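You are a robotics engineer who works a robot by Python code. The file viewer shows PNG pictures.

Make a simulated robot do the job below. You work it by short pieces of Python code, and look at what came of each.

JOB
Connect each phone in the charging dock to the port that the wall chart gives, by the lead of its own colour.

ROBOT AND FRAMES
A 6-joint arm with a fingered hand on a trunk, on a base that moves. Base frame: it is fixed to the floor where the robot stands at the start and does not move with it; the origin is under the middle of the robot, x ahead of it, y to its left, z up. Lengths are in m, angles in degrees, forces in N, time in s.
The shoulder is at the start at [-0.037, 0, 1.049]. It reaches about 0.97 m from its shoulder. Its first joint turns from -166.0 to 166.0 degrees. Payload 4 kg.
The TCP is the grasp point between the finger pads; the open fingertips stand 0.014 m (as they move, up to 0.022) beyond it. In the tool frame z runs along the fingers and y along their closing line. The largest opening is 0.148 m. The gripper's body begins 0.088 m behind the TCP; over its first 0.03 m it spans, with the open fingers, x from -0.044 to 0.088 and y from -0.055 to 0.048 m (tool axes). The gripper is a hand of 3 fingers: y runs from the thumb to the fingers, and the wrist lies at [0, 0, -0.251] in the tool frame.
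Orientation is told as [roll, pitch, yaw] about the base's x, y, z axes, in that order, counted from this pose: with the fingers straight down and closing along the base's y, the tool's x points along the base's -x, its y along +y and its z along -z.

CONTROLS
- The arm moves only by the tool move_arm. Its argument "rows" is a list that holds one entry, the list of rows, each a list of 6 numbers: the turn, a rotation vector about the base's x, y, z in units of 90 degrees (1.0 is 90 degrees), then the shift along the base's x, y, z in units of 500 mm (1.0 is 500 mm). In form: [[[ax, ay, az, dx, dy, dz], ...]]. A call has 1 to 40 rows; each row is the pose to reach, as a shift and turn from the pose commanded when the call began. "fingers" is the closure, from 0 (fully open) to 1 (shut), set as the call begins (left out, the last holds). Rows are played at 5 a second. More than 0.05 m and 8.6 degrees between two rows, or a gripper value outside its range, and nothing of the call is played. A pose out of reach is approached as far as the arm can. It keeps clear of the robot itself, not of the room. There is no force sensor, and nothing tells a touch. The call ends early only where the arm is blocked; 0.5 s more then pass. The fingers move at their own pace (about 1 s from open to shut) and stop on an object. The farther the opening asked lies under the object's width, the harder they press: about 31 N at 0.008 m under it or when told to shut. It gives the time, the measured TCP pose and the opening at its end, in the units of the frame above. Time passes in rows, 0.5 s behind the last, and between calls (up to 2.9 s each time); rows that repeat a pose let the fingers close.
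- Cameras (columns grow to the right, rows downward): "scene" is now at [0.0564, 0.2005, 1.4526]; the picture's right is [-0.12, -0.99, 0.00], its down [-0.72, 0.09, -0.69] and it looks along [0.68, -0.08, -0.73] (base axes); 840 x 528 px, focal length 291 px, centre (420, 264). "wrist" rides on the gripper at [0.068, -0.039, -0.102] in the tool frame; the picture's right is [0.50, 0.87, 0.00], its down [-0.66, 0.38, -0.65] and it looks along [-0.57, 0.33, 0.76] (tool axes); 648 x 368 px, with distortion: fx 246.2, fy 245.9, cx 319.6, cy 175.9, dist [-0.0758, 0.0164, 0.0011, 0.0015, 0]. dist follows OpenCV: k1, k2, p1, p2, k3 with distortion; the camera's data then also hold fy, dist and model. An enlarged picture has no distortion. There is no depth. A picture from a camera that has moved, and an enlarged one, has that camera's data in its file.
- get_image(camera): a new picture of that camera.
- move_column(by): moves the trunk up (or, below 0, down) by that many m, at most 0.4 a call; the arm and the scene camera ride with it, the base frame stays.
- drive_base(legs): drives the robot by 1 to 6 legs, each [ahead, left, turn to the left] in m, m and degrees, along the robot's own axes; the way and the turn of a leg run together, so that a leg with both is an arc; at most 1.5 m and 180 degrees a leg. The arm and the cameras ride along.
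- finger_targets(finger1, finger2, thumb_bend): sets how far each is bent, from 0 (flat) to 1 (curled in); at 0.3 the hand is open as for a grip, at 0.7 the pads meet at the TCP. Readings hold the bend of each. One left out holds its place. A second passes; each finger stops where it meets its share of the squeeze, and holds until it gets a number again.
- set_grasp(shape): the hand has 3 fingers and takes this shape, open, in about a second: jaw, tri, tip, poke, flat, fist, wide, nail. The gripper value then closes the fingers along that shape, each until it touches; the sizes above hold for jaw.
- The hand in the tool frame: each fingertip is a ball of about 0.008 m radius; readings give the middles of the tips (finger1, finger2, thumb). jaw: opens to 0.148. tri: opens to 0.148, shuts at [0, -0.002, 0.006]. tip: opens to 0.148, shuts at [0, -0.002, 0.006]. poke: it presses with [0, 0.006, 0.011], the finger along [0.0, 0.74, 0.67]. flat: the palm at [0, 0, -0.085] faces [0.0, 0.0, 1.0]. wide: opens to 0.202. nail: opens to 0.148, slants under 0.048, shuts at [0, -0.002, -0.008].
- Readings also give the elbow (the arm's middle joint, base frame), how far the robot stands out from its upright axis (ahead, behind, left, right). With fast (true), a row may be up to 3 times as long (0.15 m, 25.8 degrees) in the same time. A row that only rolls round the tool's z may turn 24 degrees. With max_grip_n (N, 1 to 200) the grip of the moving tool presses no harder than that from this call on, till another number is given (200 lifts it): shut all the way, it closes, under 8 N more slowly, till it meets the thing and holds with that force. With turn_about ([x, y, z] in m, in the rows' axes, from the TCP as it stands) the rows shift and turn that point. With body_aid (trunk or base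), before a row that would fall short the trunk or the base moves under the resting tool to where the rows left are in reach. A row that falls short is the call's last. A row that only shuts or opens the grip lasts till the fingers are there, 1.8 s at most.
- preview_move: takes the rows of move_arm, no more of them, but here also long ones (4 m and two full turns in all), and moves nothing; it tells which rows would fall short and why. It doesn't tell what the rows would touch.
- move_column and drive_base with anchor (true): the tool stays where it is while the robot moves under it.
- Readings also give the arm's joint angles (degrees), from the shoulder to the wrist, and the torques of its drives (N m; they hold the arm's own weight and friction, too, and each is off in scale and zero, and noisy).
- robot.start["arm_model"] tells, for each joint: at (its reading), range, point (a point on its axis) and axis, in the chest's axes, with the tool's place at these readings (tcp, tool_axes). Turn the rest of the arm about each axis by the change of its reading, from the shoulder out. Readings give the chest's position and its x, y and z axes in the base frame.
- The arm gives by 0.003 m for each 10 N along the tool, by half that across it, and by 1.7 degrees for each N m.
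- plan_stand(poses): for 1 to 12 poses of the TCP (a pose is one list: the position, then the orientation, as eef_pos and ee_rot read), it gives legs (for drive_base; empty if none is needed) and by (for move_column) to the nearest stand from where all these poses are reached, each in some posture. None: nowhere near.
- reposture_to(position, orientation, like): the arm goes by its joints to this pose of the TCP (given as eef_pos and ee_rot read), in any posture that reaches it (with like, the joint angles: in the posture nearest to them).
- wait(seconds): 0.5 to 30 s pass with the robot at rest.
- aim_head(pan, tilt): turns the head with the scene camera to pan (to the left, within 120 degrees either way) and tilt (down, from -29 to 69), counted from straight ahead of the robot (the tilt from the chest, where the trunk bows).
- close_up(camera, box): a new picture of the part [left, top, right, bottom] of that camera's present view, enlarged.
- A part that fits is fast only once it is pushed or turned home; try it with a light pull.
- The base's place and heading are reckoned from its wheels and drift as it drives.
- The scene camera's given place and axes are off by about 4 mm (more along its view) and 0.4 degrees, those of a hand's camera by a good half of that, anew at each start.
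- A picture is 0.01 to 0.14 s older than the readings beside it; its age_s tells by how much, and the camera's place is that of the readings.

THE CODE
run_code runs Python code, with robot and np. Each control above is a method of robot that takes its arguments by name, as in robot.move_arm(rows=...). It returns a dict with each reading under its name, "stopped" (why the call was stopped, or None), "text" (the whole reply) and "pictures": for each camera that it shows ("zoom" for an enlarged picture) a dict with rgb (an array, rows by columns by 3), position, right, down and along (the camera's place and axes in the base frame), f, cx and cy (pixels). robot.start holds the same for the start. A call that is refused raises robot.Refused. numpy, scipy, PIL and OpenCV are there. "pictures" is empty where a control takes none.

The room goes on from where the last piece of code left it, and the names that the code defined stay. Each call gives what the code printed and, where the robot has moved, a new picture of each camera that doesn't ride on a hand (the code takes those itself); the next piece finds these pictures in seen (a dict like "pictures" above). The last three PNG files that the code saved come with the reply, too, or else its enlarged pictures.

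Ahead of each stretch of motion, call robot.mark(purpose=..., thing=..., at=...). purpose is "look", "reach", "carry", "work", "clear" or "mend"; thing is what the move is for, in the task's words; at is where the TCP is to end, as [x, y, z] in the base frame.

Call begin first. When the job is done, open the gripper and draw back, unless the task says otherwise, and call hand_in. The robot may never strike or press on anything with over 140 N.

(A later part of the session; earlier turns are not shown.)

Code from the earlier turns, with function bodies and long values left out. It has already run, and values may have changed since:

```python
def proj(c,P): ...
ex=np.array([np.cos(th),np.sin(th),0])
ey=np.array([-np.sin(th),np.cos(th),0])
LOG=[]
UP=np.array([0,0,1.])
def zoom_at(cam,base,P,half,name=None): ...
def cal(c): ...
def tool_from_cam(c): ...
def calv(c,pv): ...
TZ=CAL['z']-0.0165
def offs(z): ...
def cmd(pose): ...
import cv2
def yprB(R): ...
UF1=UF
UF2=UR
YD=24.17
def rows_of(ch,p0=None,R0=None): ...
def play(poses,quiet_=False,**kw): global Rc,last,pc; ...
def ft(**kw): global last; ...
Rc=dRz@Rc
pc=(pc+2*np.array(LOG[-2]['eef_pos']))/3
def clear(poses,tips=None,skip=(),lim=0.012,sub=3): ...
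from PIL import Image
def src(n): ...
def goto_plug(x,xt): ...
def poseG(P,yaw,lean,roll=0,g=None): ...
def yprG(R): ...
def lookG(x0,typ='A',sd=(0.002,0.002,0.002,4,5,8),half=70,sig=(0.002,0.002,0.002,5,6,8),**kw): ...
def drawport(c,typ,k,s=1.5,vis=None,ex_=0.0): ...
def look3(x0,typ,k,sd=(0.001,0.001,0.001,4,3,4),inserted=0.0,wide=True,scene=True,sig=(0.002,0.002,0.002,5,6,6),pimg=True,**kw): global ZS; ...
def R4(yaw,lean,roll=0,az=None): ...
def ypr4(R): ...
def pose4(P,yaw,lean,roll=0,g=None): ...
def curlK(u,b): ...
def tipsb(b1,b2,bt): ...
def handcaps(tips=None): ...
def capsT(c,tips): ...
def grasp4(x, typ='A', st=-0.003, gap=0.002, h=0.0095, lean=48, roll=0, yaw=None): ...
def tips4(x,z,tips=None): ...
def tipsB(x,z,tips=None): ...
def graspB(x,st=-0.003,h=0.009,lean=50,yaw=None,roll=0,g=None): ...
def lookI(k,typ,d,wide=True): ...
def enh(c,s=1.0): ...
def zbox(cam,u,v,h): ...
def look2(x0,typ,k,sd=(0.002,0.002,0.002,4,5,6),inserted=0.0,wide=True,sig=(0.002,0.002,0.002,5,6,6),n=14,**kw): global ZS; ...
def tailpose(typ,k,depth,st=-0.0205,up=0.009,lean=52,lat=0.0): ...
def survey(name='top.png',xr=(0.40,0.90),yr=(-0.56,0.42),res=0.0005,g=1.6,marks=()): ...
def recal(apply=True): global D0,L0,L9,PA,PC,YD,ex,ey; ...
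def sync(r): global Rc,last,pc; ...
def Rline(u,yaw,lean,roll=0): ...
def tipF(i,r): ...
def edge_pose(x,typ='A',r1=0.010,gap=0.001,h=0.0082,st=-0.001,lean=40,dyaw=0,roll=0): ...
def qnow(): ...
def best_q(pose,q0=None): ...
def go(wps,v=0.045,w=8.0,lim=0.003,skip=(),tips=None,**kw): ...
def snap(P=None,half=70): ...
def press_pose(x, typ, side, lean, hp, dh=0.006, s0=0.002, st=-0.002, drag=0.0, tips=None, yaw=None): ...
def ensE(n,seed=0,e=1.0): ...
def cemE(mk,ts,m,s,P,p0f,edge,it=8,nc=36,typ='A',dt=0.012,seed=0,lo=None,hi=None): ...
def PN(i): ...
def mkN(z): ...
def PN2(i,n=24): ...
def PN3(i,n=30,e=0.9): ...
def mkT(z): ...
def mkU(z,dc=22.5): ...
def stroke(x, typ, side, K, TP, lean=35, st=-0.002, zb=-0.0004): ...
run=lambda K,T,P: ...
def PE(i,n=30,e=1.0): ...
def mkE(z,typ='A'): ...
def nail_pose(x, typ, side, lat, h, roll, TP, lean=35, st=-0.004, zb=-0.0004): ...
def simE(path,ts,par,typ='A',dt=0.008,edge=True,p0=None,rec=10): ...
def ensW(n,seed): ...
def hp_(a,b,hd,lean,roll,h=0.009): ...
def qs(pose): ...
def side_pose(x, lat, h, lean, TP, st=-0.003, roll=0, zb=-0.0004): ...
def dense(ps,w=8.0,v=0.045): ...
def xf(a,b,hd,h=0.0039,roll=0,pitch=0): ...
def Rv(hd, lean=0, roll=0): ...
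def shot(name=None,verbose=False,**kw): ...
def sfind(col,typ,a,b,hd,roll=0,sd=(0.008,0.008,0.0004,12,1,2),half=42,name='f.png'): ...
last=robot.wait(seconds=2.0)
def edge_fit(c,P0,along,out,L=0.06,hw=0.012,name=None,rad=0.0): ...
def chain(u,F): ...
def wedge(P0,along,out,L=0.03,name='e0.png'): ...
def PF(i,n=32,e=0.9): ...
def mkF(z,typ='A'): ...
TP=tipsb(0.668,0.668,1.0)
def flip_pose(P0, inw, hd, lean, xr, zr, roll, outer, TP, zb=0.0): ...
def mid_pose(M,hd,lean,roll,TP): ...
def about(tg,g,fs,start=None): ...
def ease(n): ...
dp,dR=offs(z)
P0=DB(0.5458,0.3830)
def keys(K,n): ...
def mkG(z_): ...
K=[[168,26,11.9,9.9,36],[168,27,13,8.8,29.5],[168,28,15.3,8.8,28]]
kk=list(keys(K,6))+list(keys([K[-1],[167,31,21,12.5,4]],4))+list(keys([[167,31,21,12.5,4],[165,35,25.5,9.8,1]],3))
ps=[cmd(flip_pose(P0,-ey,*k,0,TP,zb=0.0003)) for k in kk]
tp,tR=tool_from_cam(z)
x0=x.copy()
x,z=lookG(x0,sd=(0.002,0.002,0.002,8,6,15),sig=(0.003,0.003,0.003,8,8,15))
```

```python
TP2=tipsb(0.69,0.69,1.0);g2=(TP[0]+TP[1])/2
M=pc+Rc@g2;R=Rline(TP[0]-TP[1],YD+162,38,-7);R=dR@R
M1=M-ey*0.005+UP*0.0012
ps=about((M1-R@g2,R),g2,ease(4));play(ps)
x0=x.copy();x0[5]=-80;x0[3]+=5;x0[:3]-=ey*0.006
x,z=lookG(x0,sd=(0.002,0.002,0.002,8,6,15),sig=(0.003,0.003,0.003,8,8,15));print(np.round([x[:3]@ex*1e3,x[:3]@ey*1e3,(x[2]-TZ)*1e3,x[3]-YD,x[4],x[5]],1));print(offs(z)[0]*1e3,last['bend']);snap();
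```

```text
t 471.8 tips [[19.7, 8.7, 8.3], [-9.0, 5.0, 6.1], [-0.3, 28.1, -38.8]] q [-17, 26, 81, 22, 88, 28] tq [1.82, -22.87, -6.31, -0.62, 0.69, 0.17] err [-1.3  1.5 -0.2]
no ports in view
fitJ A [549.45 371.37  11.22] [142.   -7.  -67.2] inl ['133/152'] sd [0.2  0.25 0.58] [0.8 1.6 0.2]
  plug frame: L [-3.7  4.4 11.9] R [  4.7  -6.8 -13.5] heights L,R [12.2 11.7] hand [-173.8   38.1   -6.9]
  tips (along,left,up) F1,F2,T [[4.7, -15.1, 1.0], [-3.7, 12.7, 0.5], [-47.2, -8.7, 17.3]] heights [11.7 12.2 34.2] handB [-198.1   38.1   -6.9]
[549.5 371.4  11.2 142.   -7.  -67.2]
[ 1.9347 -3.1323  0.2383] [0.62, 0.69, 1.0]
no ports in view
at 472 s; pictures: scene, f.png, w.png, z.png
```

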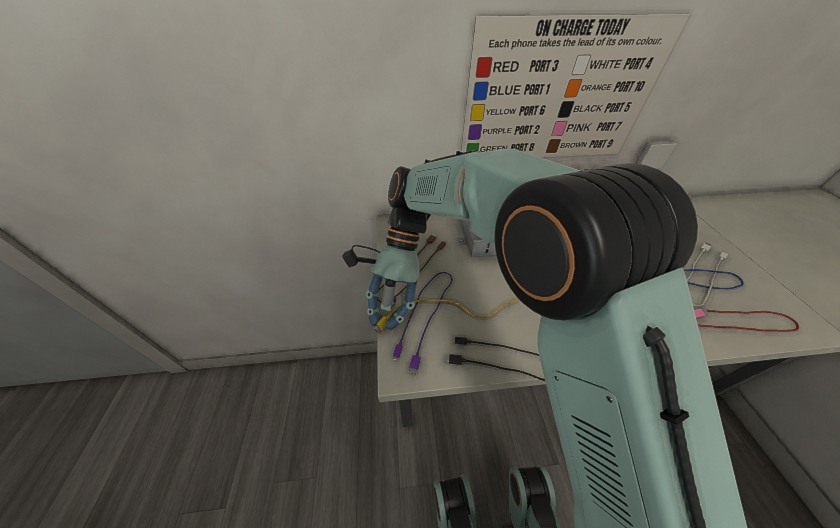

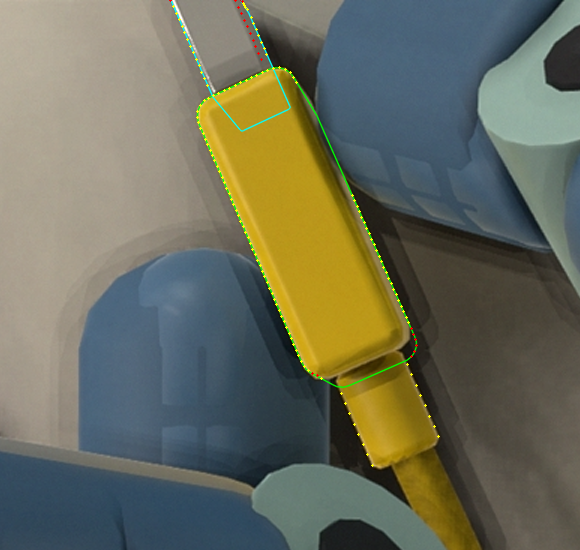

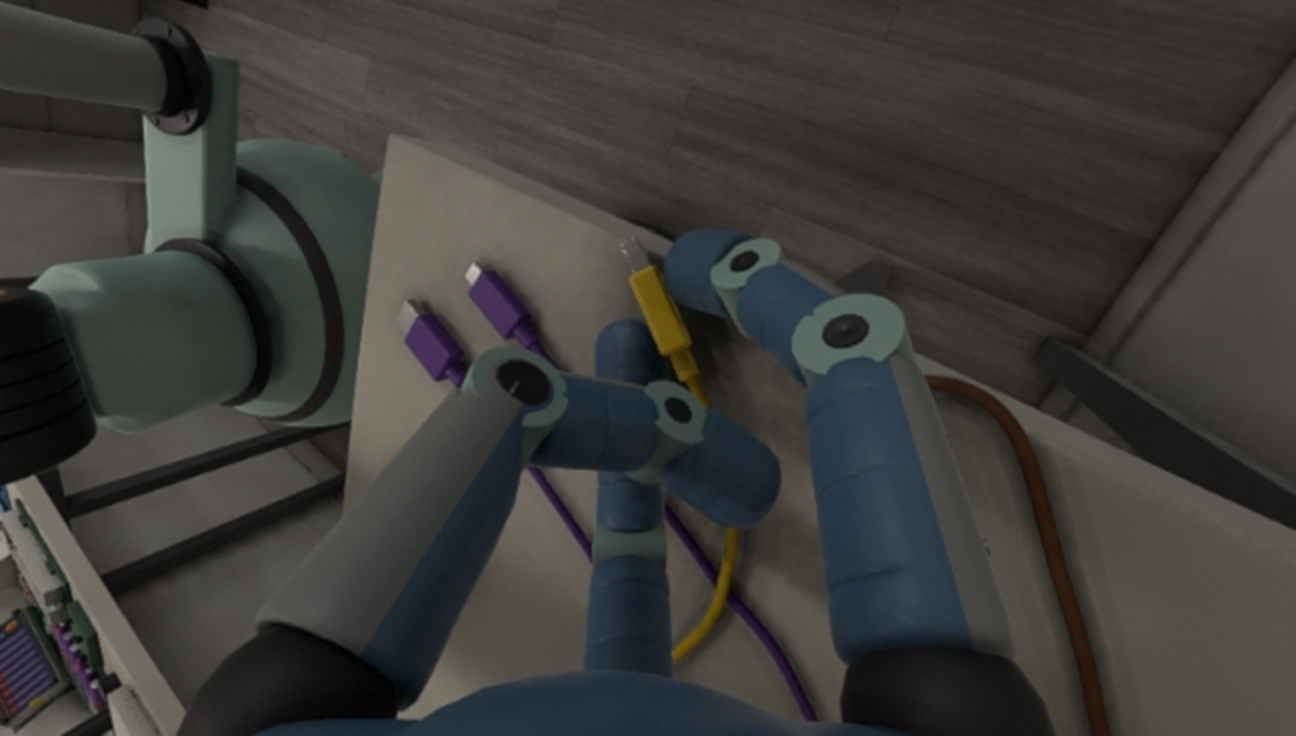

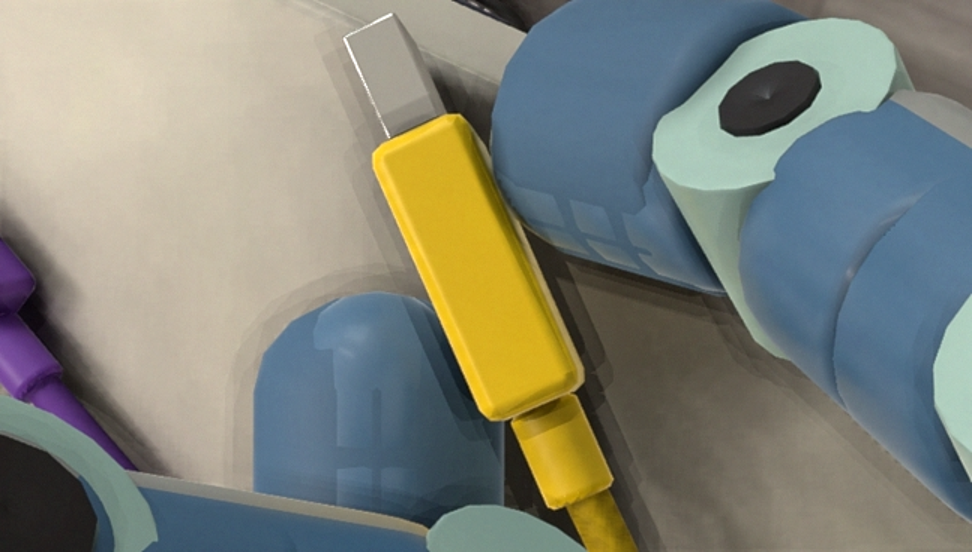

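```python
S=robot.get_image(camera='scene')['pictures']['scene'];Sc=cal(S);zs=cal(zoom_at('scene',Sc,x[:3],30))
im=np.clip(zs['rgb']*1.9,0,255).astype(np.uint8).copy()
tp,tR=tool_from_cam(z)
for t in last['fingertips']:
    P=tp+tR@np.array(t);uv=proj(zs,P[None]).ravel();cv2.circle(im,(int(uv[0]),int(uv[1])),3,(255,0,0),-1);print(np.round([P@ex*1e3,383.1-P@ey*1e3,(P[2]-TZ)*1e3],1))
Image.fromarray(im).save('s.png')
W,pv=shot();Wc=calv(W,pv);zz=calv(zoom_at('wrist',Wc,tp+tR@np.array(last['fingertips'][0]),54),pv);Image.fromarray(np.clip(zz['rgb']*2.2,0,255).astype(np.uint8)).resize((1296,736),Image.BICUBIC).save('z.png')
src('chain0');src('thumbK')
```

```text
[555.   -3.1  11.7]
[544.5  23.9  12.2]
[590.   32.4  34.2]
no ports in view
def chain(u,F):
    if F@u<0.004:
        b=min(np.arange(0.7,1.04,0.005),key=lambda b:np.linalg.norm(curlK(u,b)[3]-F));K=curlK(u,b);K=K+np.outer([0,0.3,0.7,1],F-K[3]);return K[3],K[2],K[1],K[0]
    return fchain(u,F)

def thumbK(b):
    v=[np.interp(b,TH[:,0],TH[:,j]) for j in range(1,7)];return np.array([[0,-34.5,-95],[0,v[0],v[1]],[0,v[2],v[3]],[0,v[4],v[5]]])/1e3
at 472 s; pictures: s.png, z.png
```

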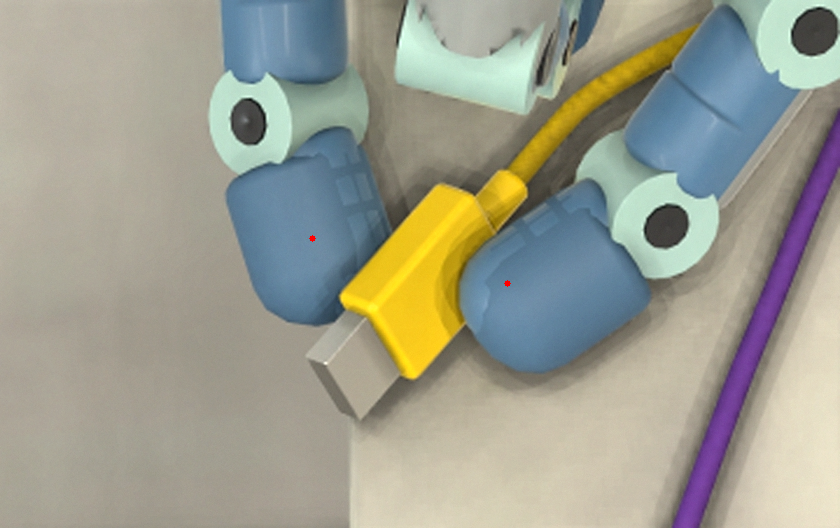

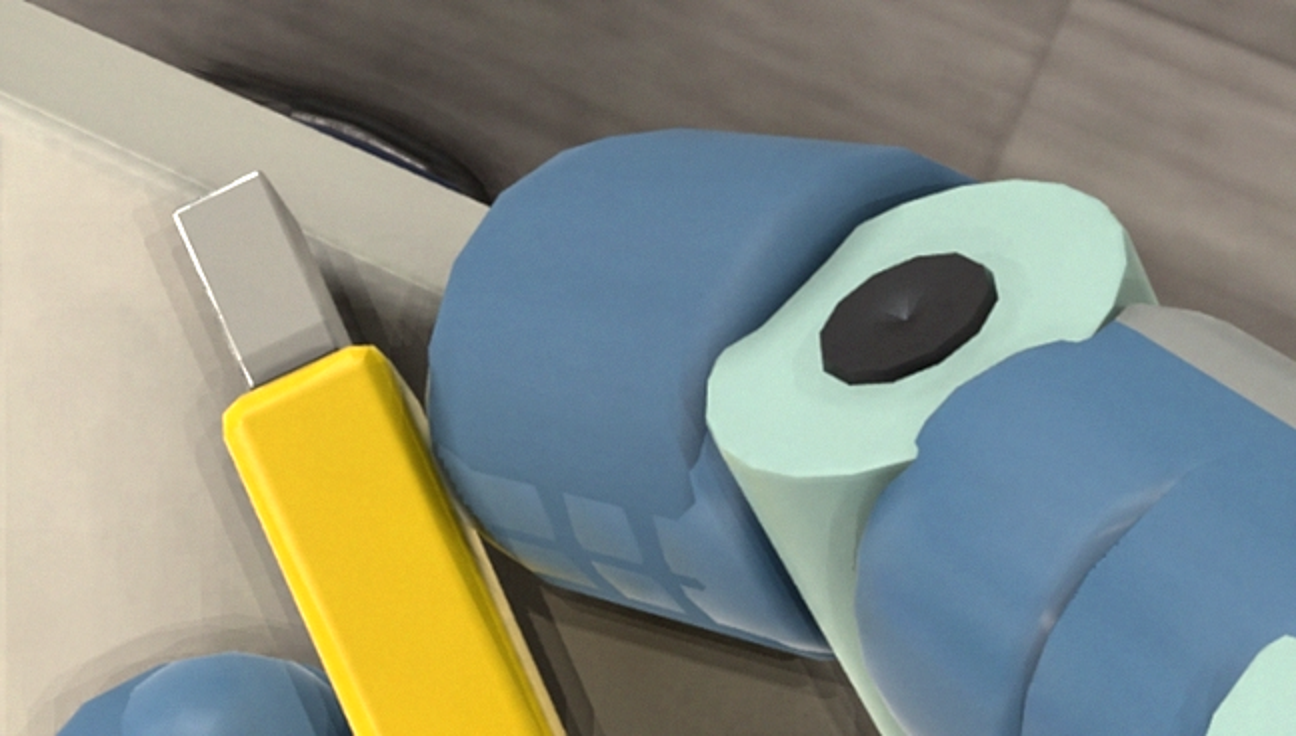

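```python
ps=[(pc+ey*0.003+UP*0.001,Rc),(pc+ey*0.004+UP*0.003,Rc),(pc+ey*0.002+UP*0.0045,Rc),(pc-ey*0.002+UP*0.0045,Rc)]
play(ps)
x0=x.copy();x0[5]=-80;x0[3]+=8;x0[:3]+=-ey*0.004+UP*0.003
x,z=lookG(x0,sd=(0.002,0.002,0.002,8,6,15),sig=(0.003,0.003,0.003,8,8,15));print(np.round([x[:3]@ex*1e3,x[:3]@ey*1e3,(x[2]-TZ)*1e3,x[3]-YD,x[4],x[5]],1));print(offs(z)[0]*1e3,last['bend']);snap();
```

```text
t 473.1 tips [[9.2, 11.7, 8.2], [-9.5, 4.0, 6.8], [-0.1, 27.1, -41.1]] q [-17, 26, 81, 22, 89, 28] tq [-0.27, -22.08, -6.78, 0.6, 0.51, 0.04] err [-0.6  0.  -0.7]
no ports in view
fitJ A [551.47 359.78  11.87] [138.5  -8.6 -80.4] inl ['75/104'] sd [0.13 0.21 0.46] [0.3 0.5 0.5]
  plug frame: L [ 0.7 -3.1  8.3] R [  4.   -3.3 -11.7] heights L,R [16.2 12.6] hand [-173.8   37.9   -6.7]
  tips (along,left,up) F1,F2,T [[4.0, -12.1, 1.3], [0.7, 7.6, 4.5], [-43.7, -17.3, 22.5]] heights [12.6 16.2 40.7] handB [-198.2   37.9   -6.7]
[551.5 359.8  11.9 138.5  -8.6 -80.4]
[-0.9126 -2.1438  0.7878] [0.66, 0.69, 1.0]
no ports in view
at 473 s; pictures: scene, f.png, w.png, z.png
```

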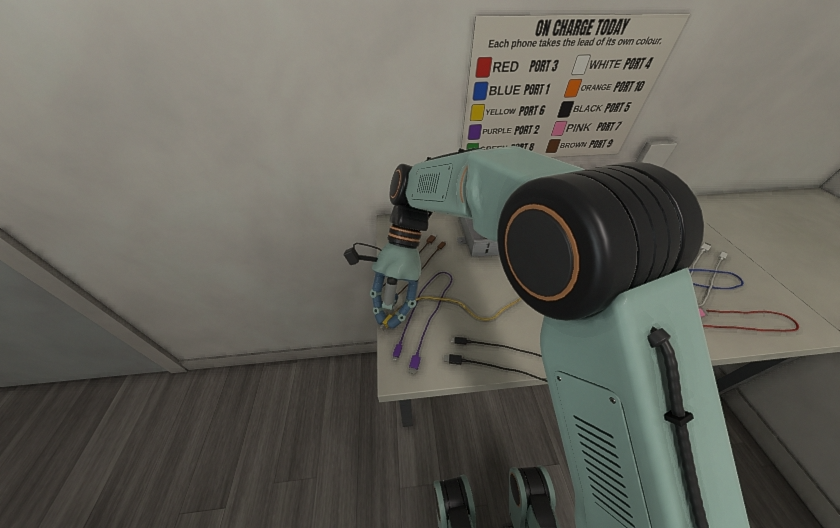

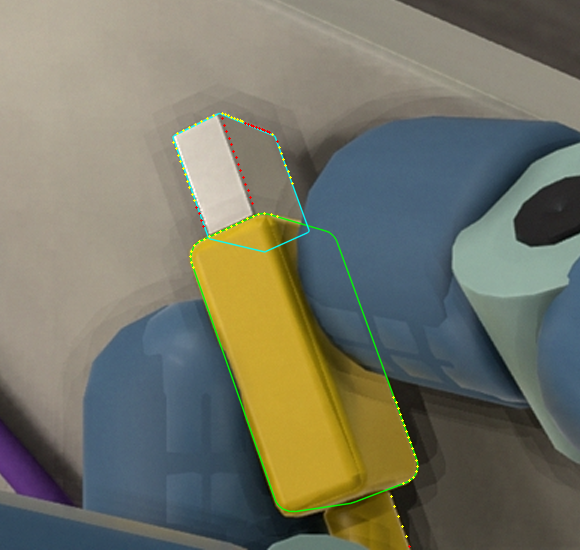

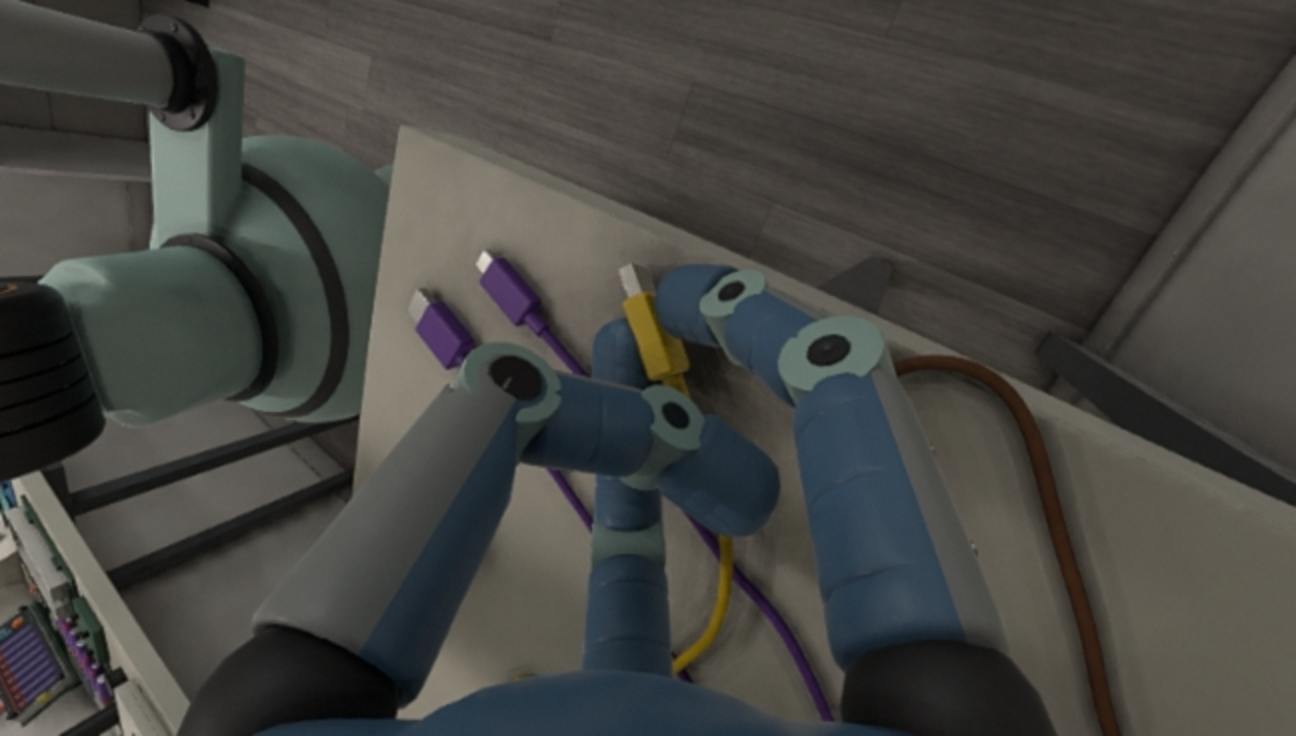

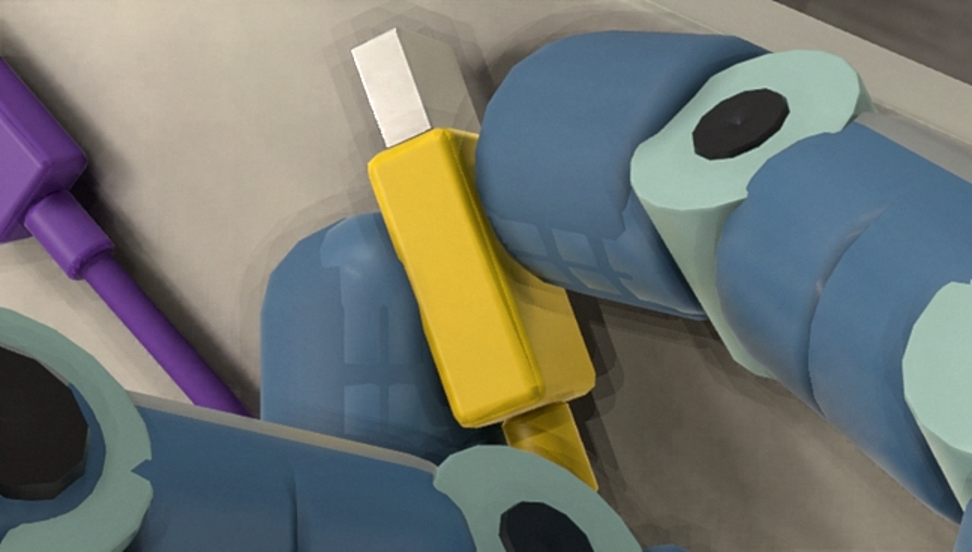

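```python
dp,dR=offs(z)
xt=xf(0.552,0.360,124,0.0085,-90,0)
tg=goto_plug(x,xt);g3=Rc.T@(x[:3]+dp-pc)
ps=about(tg,g3,ease(4));print(np.round(yprB(tg[1])-[YD,0,0],1),qs(tg));clear(ps)
robot.mark(purpose='work',thing='yellow lead, dock plug (stand it upright and square the grip)',at=tg[0].tolist())
play(ps)
x,z=lookG(xt,sd=(0.002,0.002,0.002,6,6,8),sig=(0.003,0.003,0.002,8,8,15));print(np.round([x[:3]@ex*1e3,x[:3]@ey*1e3,(x[2]-TZ)*1e3,x[3]-YD,x[4],x[5]],1));print(offs(z)[0]*1e3,last['bend'])
```

```text
[147.3  42.1 -19.1] [[-10, 21, 94, 38, 79, 19], [-10, 21, 94, -142, -79, -161]]
clearance {'table': (np.float64(1.8), 'F2m', 3)}
t 474.4 tips [[8.1, 11.9, 7.9], [-8.8, 4.5, 5.4], [-0.1, 27.1, -41.1]] q [-10, 21, 94, 38, 79, 19] tq [0.16, -19.96, -6.22, 0.79, 0.43, 0.05] err [ 1.1  1.2 -0.6]
no ports in view
fitJ A [551.57 360.31   7.51] [123.9  -1.6 -89.9] inl ['80/105'] sd [0.16 0.06 0.4 ] [0.2 0.5 0.4]
  plug frame: L [-0.4 -3.8  7.4] R [  3.3  -3.  -10.8] heights L,R [11.3 10.4] hand [171.5  42.1 -19. ]
  tips (along,left,up) F1,F2,T [[3.3, -10.8, 2.9], [-0.4, 7.4, 3.8], [-44.2, -13.3, 23.8]] heights [10.4 11.3 32.5] handB [147.1  42.1 -19. ]
[551.6 360.3   7.5 123.9  -1.6 -89.9]
[-0.7159 -2.1083  1.6112] [0.66, 0.69, 1.0]
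at 474 s; pictures: scene, w.png, f.png
```

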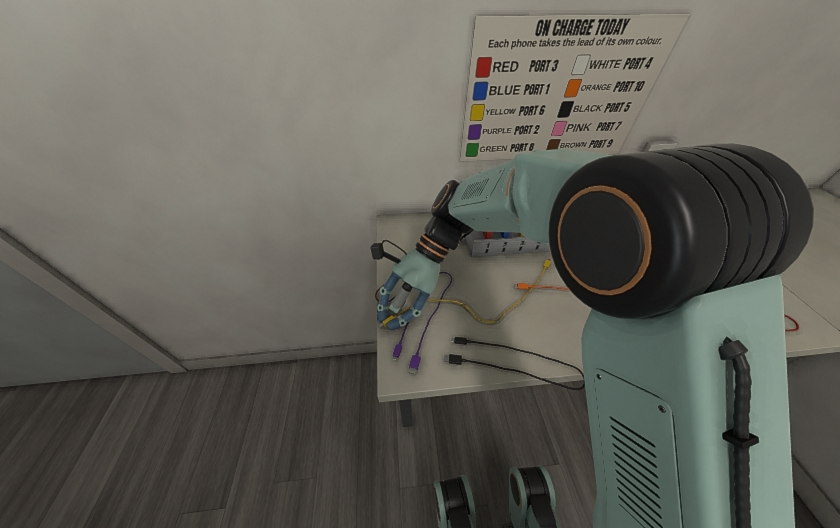

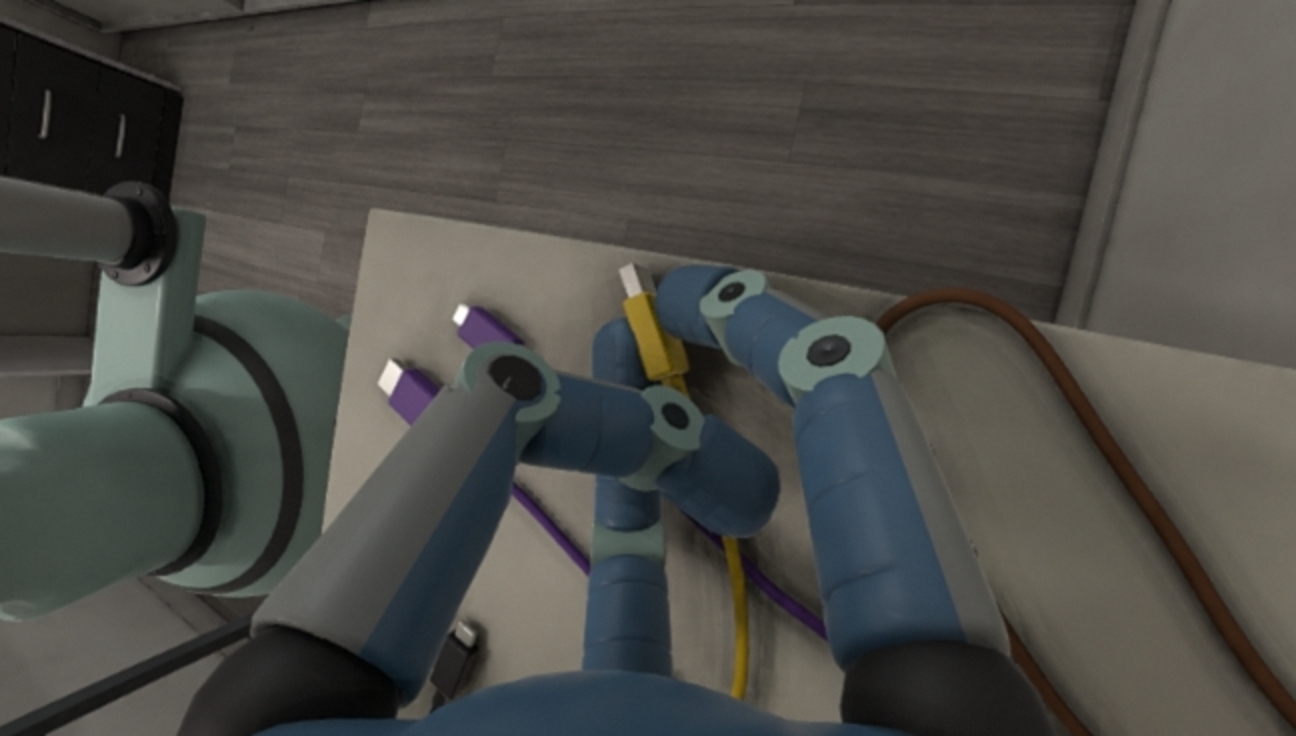

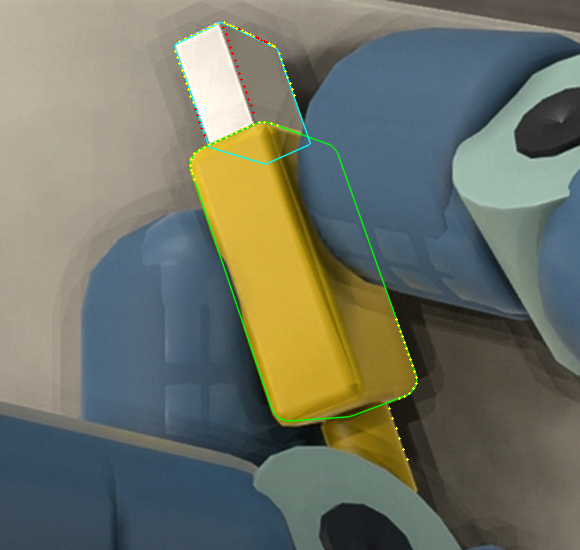

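```python
ft(finger1=0.655,finger2=0.655)
x,z=lookG(x,sd=(0.002,0.002,0.001,6,3,8),sig=(0.003,0.003,0.002,8,8,15));print(np.round([x[:3]@ex*1e3,x[:3]@ey*1e3,(x[2]-TZ)*1e3,x[3]-YD,x[4],x[5]],1));print(offs(z)[0]*1e3,last['bend'])
```

```text
t 475.6 bend [0.65, 0.66, 1.0] tips [[9.9, 12.9, 7.7], [-12.8, 6.1, 5.6], [0.3, 27.6, -41.7]] 
no ports in view
fitJ A [552.43 360.01  10.02] [128.1  -7.  -76.7] inl ['112/152'] sd [0.19 0.08 0.49] [0.2 0.6 0.3]
  plug frame: L [-1.   2.2 10.8] R [  3.   -5.2 -11.4] heights L,R [10.5 12. ] hand [171.6  42.  -18.8]
  tips (along,left,up) F1,F2,T [[3.0, -12.3, 2.4], [-1.0, 11.1, 0.4], [-46.7, -10.0, 18.8]] heights [12.  10.5 34.4] handB [147.2  42.  -18.8]
[552.4 360.   10.  128.1  -7.  -76.7]
[-0.4638 -1.9067  0.002 ] [0.65, 0.66, 1.0]
at 476 s; pictures: scene, w.png, f.png
```

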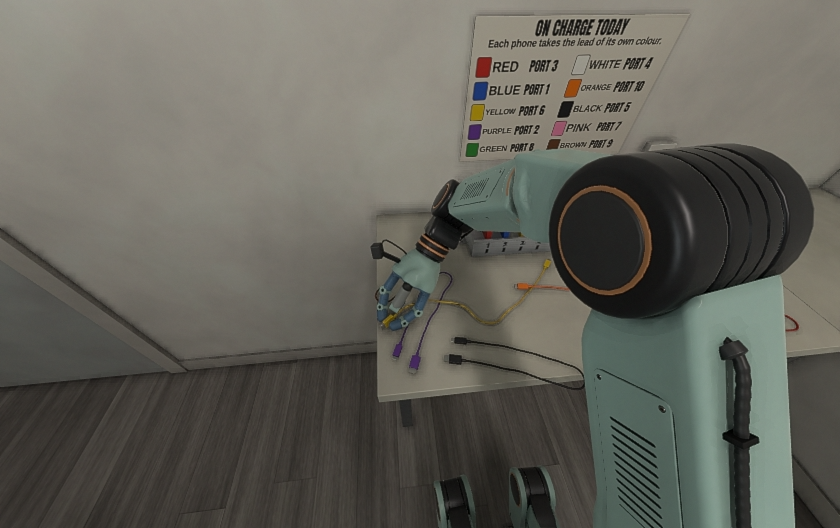

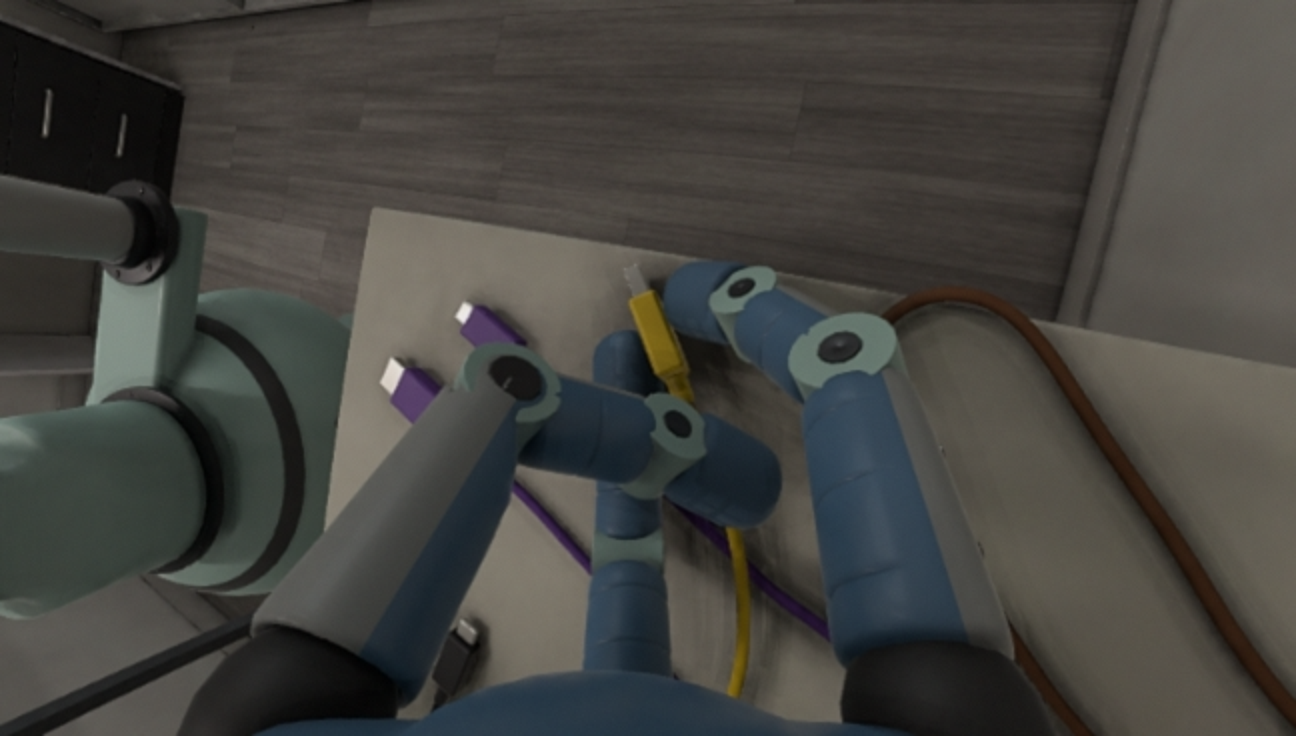

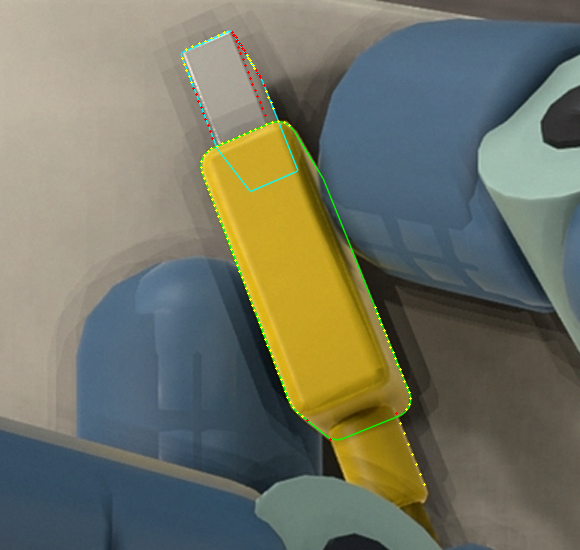

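```python
t1=np.array([-0.5,0.866,0]);t2=np.array([0.5,0.866,0]);t3=np.array([1,0,0])
rows=[]
for r in LOG:
    if 'fingertips' in r:
        F=np.array(r['fingertips'])*1e3;rows.append((r['t'],r.get('shape'),r.get('bend'),round(F[0]@t1,1),round(F[1]@t2,1),round(F[2]@t3,1),round(F[0]@UF1,1),round(F[1]@UF2,1)))
idx=[i for i,r in enumerate(rows) if max(abs(r[3]),abs(r[4]))>3.5]
sh=sorted(set(j for i in idx for j in(i-1,i,i+1) if 0<=j<len(rows)))
print(len(rows),len(idx))
for j in sh[-70:]: print(j,rows[j])
```

```text
p.float64(0.0), np.float64(10.7), np.float64(13.1))
114 (142.2, 'fingers', [0.71, 0.67, 1.0], np.float64(-4.4), np.float64(0.3), np.float64(0.0), np.float64(7.8), np.float64(13.6))
115 (144.5, 'fingers', [0.67, 0.67, 1.0], np.float64(-0.2), np.float64(0.3), np.float64(0.2), np.float64(13.6), np.float64(13.6))
137 (182.0, 'fingers', [0.64, 0.66, 1.0], np.float64(0.8), np.float64(1.5), np.float64(-0.3), np.float64(17.7), np.float64(13.4))
138 (185.1, 'fingers', [0.64, 0.69, 1.0], np.float64(0.8), np.float64(7.0), np.float64(-0.1), np.float64(17.7), np.float64(8.4))
139 (186.4, 'fingers', [0.6, 0.66, 1.0], np.float64(-0.0), np.float64(-0.3), np.float64(0.4), np.float64(23.9), np.float64(14.4))
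143 (191.5, 'fingers', [0.65, 0.65, 1.0], np.float64(-0.6), np.float64(-0.6), np.float64(-0.1), np.float64(17.4), np.float64(16.0))
144 (194.6, 'fingers', [0.68, 0.68, 1.0], np.float64(-4.4), np.float64(-0.3), np.float64(1.0), np.float64(11.6), np.float64(12.1))
145 (195.9, 'fingers', [0.67, 0.68, 1.0], np.float64(-6.6), np.float64(0.8), np.float64(0.3), np.float64(13.5), np.float64(13.0))
146 (196.8, 'fingers', [0.67, 0.67, 1.0], np.float64(-6.6), np.float64(1.8), np.float64(-0.1), np.float64(13.5), np.float64(12.6))
147 (198.7, 'fingers', [0.68, 0.69, 1.0], np.float64(-2.7), np.float64(3.0), np.float64(0.2), np.float64(11.5), np.float64(10.6))
154 (208.8, 'fingers', [0.65, 0.65, 1.0], np.float64(-0.9), np.float64(-0.4), np.float64(-0.2), np.float64(15.7), np.float64(16.5))
155 (211.4, 'fingers', [0.65, 0.65, 1.0], np.float64(3.6), np.float64(1.8), np.float64(-0.2), np.float64(15.1), np.float64(15.6))
156 (212.4, 'fingers', [0.65, 0.65, 1.0], np.float64(3.6), np.float64(2.6), np.float64(0.1), np.float64(15.1), np.float64(15.6))
157 (213.2, 'fingers', [0.64, 0.65, 1.0], np.float64(3.2), np.float64(2.6), np.float64(-0.6), np.float64(17.0), np.float64(15.6))
158 (214.1, 'fingers', [0.64, 0.63, 1.0], np.float64(1.9), np.float64(3.6), np.float64(-0.1), np.float64(16.1), np.float64(21.0))
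159 (215.0, 'fingers', [0.64, 0.63, 1.0], np.float64(1.6), np.float64(3.1), np.float64(-0.7), np.float64(16.9), np.float64(21.2))
164 (225.0, 'fingers', [0.7, 0.67, 1.0], np.float64(-3.0), np.float64(-0.2), np.float64(-0.6), np.float64(8.9), np.float64(12.4))
165 (226.3, 'fingers', [0.71, 0.67, 1.0], np.float64(-6.3), np.float64(-0.9), np.float64(0.4), np.float64(6.7), np.float64(12.0))
166 (227.9, 'fingers', [0.71, 0.67, 1.0], np.float64(-4.0), np.float64(0.3), np.float64(-1.1), np.float64(6.5), np.float64(13.3))
167 (228.8, 'fingers', [0.71, 0.67, 1.0], np.float64(-4.0), np.float64(0.3), np.float64(-1.1), np.float64(6.5), np.float64(13.3))
168 (231.4, 'fingers', [0.71, 0.67, 1.0], np.float64(-4.0), np.float64(2.0), np.float64(-1.1), np.float64(6.5), np.float64(12.0))
169 (232.4, 'fingers', [0.71, 0.67, 1.0], np.float64(-4.0), np.float64(0.9), np.float64(-1.1), np.float64(6.5), np.float64(10.4))
170 (234.2, 'fingers', [0.71, 0.67, 1.0], np.float64(-4.0), np.float64(2.0), np.float64(-1.1), np.float64(6.5), np.float64(11.8))
171 (234.9, 'fingers', [0.71, 0.67, 1.0], np.float64(-4.0), np.float64(2.0), np.float64(-1.1), np.float64(6.5), np.float64(11.8))
172 (236.1, 'fingers', [0.67, 0.67, 1.0], np.float64(-3.5), np.float64(-0.9), np.float64(0.1), np.float64(15.5), np.float64(14.2))
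177 (242.6, 'fingers', [0.66, 0.68, 1.0], np.float64(3.2), np.float64(-0.1), np.float64(-0.3), np.float64(12.1), np.float64(10.3))
178 (243.6, 'fingers', [0.66, 0.68, 1.0], np.float64(6.5), np.float64(-1.5), np.float64(-0.3), np.float64(13.0), np.float64(9.3))
179 (244.6, 'fingers', [0.67, 0.69, 1.0], np.float64(8.9), np.float64(-1.7), np.float64(-0.3), np.float64(12.0), np.float64(9.4))
180 (245.6, 'fingers', [0.69, 0.69, 1.0], np.float64(13.2), np.float64(-4.0), np.float64(0.1), np.float64(9.3), np.float64(9.5))
181 (247.2, 'fingers', [0.69, 0.7, 1.0], np.float64(13.4), np.float64(-4.6), np.float64(0.4), np.float64(10.8), np.float64(8.0))
182 (248.3, 'fingers', [0.69, 0.7, 1.0], np.float64(13.4), np.float64(-3.5), np.float64(0.6), np.float64(10.8), np.float64(8.1))
183 (249.6, 'fingers', [0.69, 0.68, 1.0], np.float64(0.9), np.float64(-3.9), np.float64(-0.3), np.float64(10.9), np.float64(12.5))
184 (250.9, 'fingers', [0.68, 0.69, 1.0], np.float64(-0.7), np.float64(-3.9), np.float64(-1.3), np.float64(12.0), np.float64(12.3))
185 (252.3, 'fingers', [0.68, 0.69, 0.87], np.float64(-0.7), np.float64(-3.9), np.float64(0.6), np.float64(12.0), np.float64(12.3))
186 (253.4, 'fingers', [0.68, 0.69, 0.81], np.float64(-1.1), np.float64(-3.9), np.float64(0.3), np.float64(11.6), np.float64(12.3))
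187 (254.3, 'fingers', [0.67, 0.69, 0.84], np.float64(0.1), np.float64(-3.4), np.float64(0.1), np.float64(11.7), np.float64(10.9))
188 (255.4, 'fingers', [0.7, 0.67, 0.87], np.float64(-4.4), np.float64(8.6), np.float64(0.2), np.float64(7.8), np.float64(12.8))
189 (258.4, 'fingers', [0.71, 0.66, 0.84], np.float64(-2.9), np.float64(9.6), np.float64(-0.5), np.float64(7.7), np.float64(14.0))
190 (259.5, 'fingers', [0.67, 0.66, 0.86], np.float64(1.6), np.float64(0.4), np.float64(-0.2), np.float64(13.4), np.float64(13.1))
195 (266.1, 'fingers', [0.7, 0.67, 0.82], np.float64(-1.3), np.float64(-3.0), np.float64(-0.3), np.float64(9.4), np.float64(13.0))
196 (268.4, 'fingers', [0.69, 0.68, 0.8], np.float64(-3.7), np.float64(-1.4), np.float64(-0.2), np.float64(11.4), np.float64(13.8))
197 (270.1, 'fingers', [0.69, 0.69, 0.84], np.float64(-0.6), np.float64(-0.0), np.float64(0.4), np.float64(9.9), np.float64(11.2))
206 (282.4, 'fingers', [0.68, 0.69, 0.67], np.float64(-0.1), np.float64(3.5), np.float64(0.5), np.float64(9.5), np.float64(8.3))
207 (283.7, 'fingers', [0.67, 0.7, 0.68], np.float64(-1.1), np.float64(8.6), np.float64(0.4), np.float64(13.0), np.float64(8.1))
208 (286.1, 'fingers', [0.67, 0.71, 0.65], np.float64(2.5), np.float64(3.4), np.float64(-0.8), np.float64(11.7), np.float64(5.8))
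209 (288.1, 'fingers', [0.68, 0.71, 0.66], np.float64(-0.6), np.float64(4.5), np.float64(-0.3), np.float64(11.4), np.float64(6.2))
210 (289.4, 'fingers', [0.82, 0.63, 0.63], np.float64(0.4), np.float64(-0.3), np.float64(-0.6), np.float64(-15.1), np.float64(21.2))
225 (314.4, 'fingers', [0.65, 0.68, 1.0], np.float64(1.9), np.float64(2.8), np.float64(0.7), np.float64(14.5), np.float64(11.4))
226 (315.3, 'fingers', [0.65, 0.68, 1.0], np.float64(1.9), np.float64(3.6), np.float64(0.7), np.float64(14.5), np.float64(10.7))
227 (316.0, 'fingers', [0.64, 0.68, 1.0], np.float64(3.8), np.float64(4.1), np.float64(-0.4), np.float64(16.5), np.float64(10.3))
228 (317.3, 'fingers', [0.69, 0.67, 1.0], np.float64(-3.8), np.float64(2.8), np.float64(0.5), np.float64(11.0), np.float64(13.6))
229 (318.3, 'fingers', [0.71, 0.68, 1.0], np.float64(-6.3), np.float64(-4.1), np.float64(0.1), np.float64(6.3), np.float64(11.9))
230 (319.3, 'fingers', [0.68, 0.7, 1.0], np.float64(-6.6), np.float64(3.3), np.float64(-0.1), np.float64(13.0), np.float64(8.7))
231 (321.8, 'fingers', [0.69, 0.68, 1.0], np.float64(-5.9), np.float64(-0.6), np.float64(0.3), np.float64(11.4), np.float64(10.8))
232 (323.0, 'fingers', [0.68, 0.66, 1.0], np.float64(-0.8), np.float64(3.1), np.float64(0.3), np.float64(11.6), np.float64(13.9))
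233 (324.5, 'fingers', [0.71, 0.64, 1.0], np.float64(-5.4), np.float64(5.9), np.float64(0.3), np.float64(6.0), np.float64(17.2))
234 (326.2, 'fingers', [0.69, 0.67, 0.89], np.float64(-1.1), np.float64(-0.9), np.float64(0.3), np.float64(9.5), np.float64(12.7))
324 (471.8, 'fingers', [0.62, 0.69, 1.0], np.float64(-2.3), np.float64(-0.2), np.float64(-0.3), np.float64(21.4), np.float64(10.3))
325 (473.1, 'fingers', [0.66, 0.69, 1.0], np.float64(5.5), np.float64(-1.3), np.float64(-0.1), np.float64(13.8), np.float64(10.2))
326 (474.4, 'fingers', [0.66, 0.69, 1.0], np.float64(6.3), np.float64(-0.5), np.float64(-0.1), np.float64(13.0), np.float64(9.9))
327 (475.6, 'fingers', [0.65, 0.66, 1.0], np.float64(6.2), np.float64(-1.1), np.float64(0.3), np.float64(15.0), np.float64(14.1))
at 476 s; pictures: none, as the robot has not moved
```

```python
dp,dR=offs(z);dp[2]=1.0e-3
TP=tipsb(0.655,0.655,1.0);g2=(TP[0]+TP[1])/2
xt=xf(0.5522,0.360,125,0.008,-90,0)
tg=cmd(side_pose(xt,0,9.6,48,TP,st=-0.003,zb=0));ps=about(tg,g2,ease(5));clear(ps);print(qs(tg))
play(ps)
x,z=lookG(x,sd=(0.002,0.002,0.001,6,3,10),sig=(0.003,0.003,0.002,8,8,15));print(np.round([x[:3]@ex*1e3,x[:3]@ey*1e3,(x[2]-TZ)*1e3,x[3]-YD,x[4],x[5]],1));print(offs(z)[0]*1e3,last['bend'])
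```

```text
clearance {'table': (np.float64(-2.1), 'F1tip', 4)}
[[-8, 22, 94, -139, -80, -135], [-8, 22, 94, 41, 80, 45]]
t 477.5 tips [[9.6, 8.7, 6.6], [-15.0, 7.5, 6.7], [-0.8, 28.8, -36.9]] q [-8, 22, 94, 41, 80, 45] tq [1.16, -17.3, -4.49, -0.45, -0.2, 0.06] err [-0.5 -0.2  0.2]
no ports in view
fitJ A [549.39 356.66  10.92] [117.3  -5.1 -68.9] inl ['118/145'] sd [0.23 0.08 0.28] [0.3 0.4 0.3]
  plug frame: L [ 0.   3.6 10.7] R [  2.5  -4.7 -12.4] heights L,R [11.4 10.7] hand [149.3  48.6  -0.2]
  tips (along,left,up) F1,F2,T [[2.5, -13.2, -0.0], [0.0, 11.3, 0.5], [-45.4, -9.0, 9.4]] heights [10.7 11.4 24.3] handB [125.   48.6  -0.2]
[549.4 356.7  10.9 117.3  -5.1 -68.9]
[ 1.6321 -2.6794 -0.9517] [0.67, 0.65, 1.0]
at 477 s; pictures: scene, w.png, f.png
```

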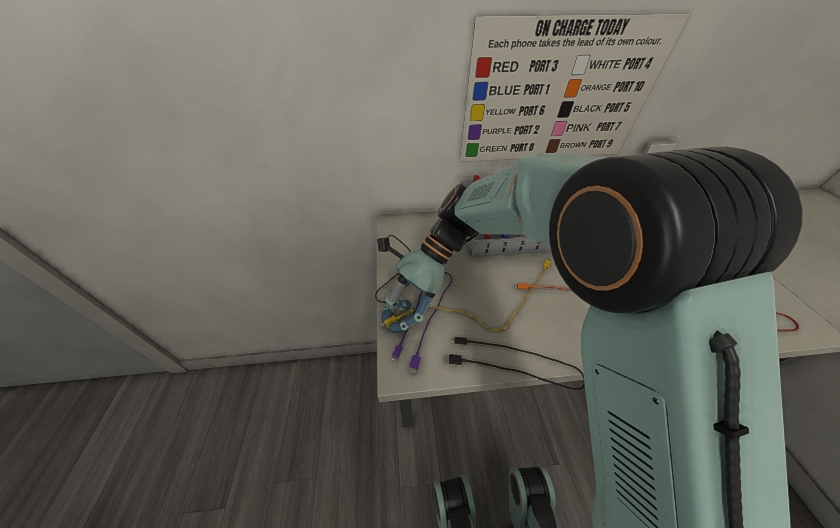

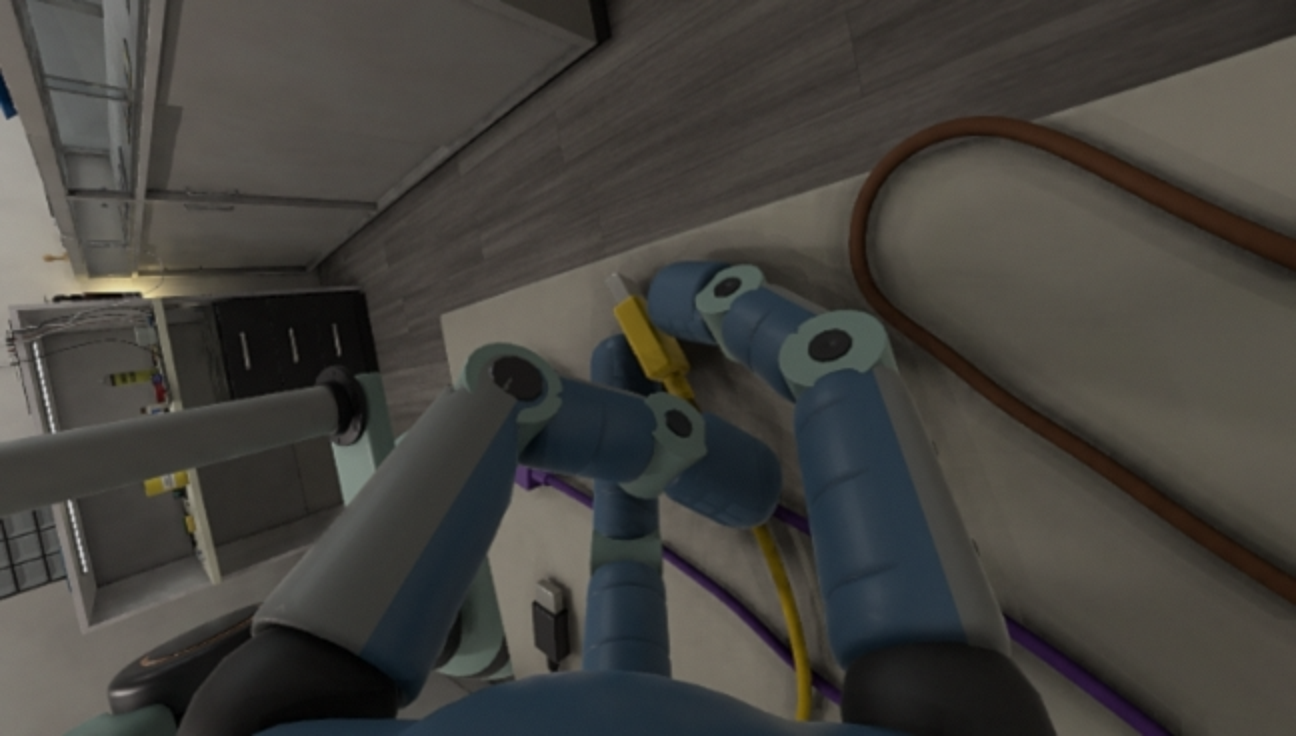

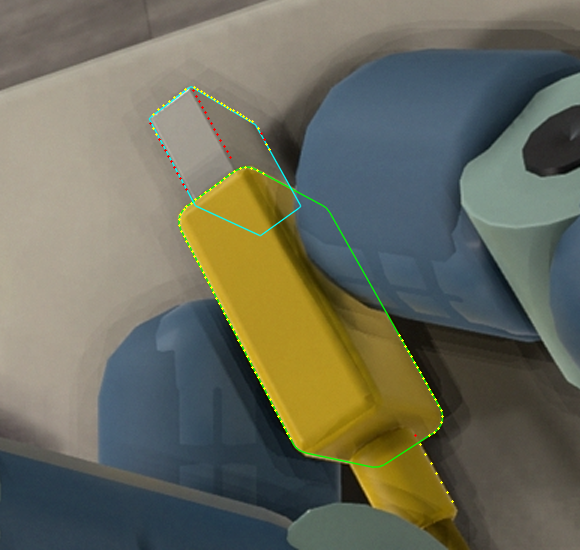

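```python
ft(finger1=0.692,finger2=0.692)
x,z=lookG(x,sd=(0.002,0.002,0.001,6,3,12),sig=(0.003,0.003,0.002,8,8,15));print(np.round([x[:3]@ex*1e3,x[:3]@ey*1e3,(x[2]-TZ)*1e3,x[3]-YD,x[4],x[5]],1));print(offs(z)[0]*1e3,last['bend'])
play([(pc+UP*h,Rc) for h in(0.002,0.005,0.007)])
x0=x.copy();x0[2]+=0.006
x,z=lookG(x0,sd=(0.002,0.002,0.003,6,5,12),sig=(0.003,0.003,0.003,8,8,15));print(np.round([x[:3]@ex*1e3,x[:3]@ey*1e3,(x[2]-TZ)*1e3,x[3]-YD,x[4],x[5]],1));print(offs(z)[0]*1e3,last['bend'])
```

```text
t 478.8 bend [0.66, 0.71, 1.0] tips [[13.1, 9.5, 6.5], [-6.2, 1.9, 4.1], [0.0, 27.8, -41.8]] 
no ports in view
fitJ A [556.78 357.47   9.05] [123.4  -0.5 -90.6] inl ['91/109'] sd [0.17 0.07 0.24] [0.2 0.4 0.5]
  plug frame: L [ 5.  -7.8  8.1] R [  2.4  -0.3 -11.2] heights L,R [16.7  9.5] hand [149.4  48.6  -0.1]
  tips (along,left,up) F1,F2,T [[2.4, -11.2, 0.4], [5.0, 8.2, 7.7], [-46.5, 0.5, 18.2]] heights [ 9.5 16.7 27.7] handB [125.1  48.6  -0.1]
[556.8 357.5   9.  123.4  -0.5 -90.6]
[-0.2161 -2.6068 -0.3037] [0.66, 0.71, 1.0]
t 480.2 tips [[17.9, 14.7, 5.9], [-8.1, 4.9, 6.2], [-0.3, 27.6, -40.1]] q [-8, 21, 94, 41, 80, 46] tq [0.24, -19.78, -6.36, 0.88, 0.51, 0.08] err [ 0.4  0.  -0.1]
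no ports in view
fitJ A [553.57 356.23   4.03] [ 117.    -4.9 -113.9] inl ['68/130'] sd [0.27 0.13 0.4 ] [0.5 0.8 1.3]
  plug frame: L [  2.  -17.8   2.1] R [ -0.4  -0.3 -19.3] heights L,R [19.2 12.1] hand [149.3  48.3  -0.1]
  tips (along,left,up) F1,F2,T [[-0.4, -17.6, 8.1], [2.0, 9.1, 15.4], [-47.1, -5.5, 25.1]] heights [12.1 19.2 33. ] handB [125.   48.3  -0.1]
[ 553.6  356.2    4.   117.    -4.9 -113.9]
[ 1.3148 -1.1757  0.5816] [0.62, 0.69, 1.0]
at 480 s; pictures: scene, w.png, f.png
```

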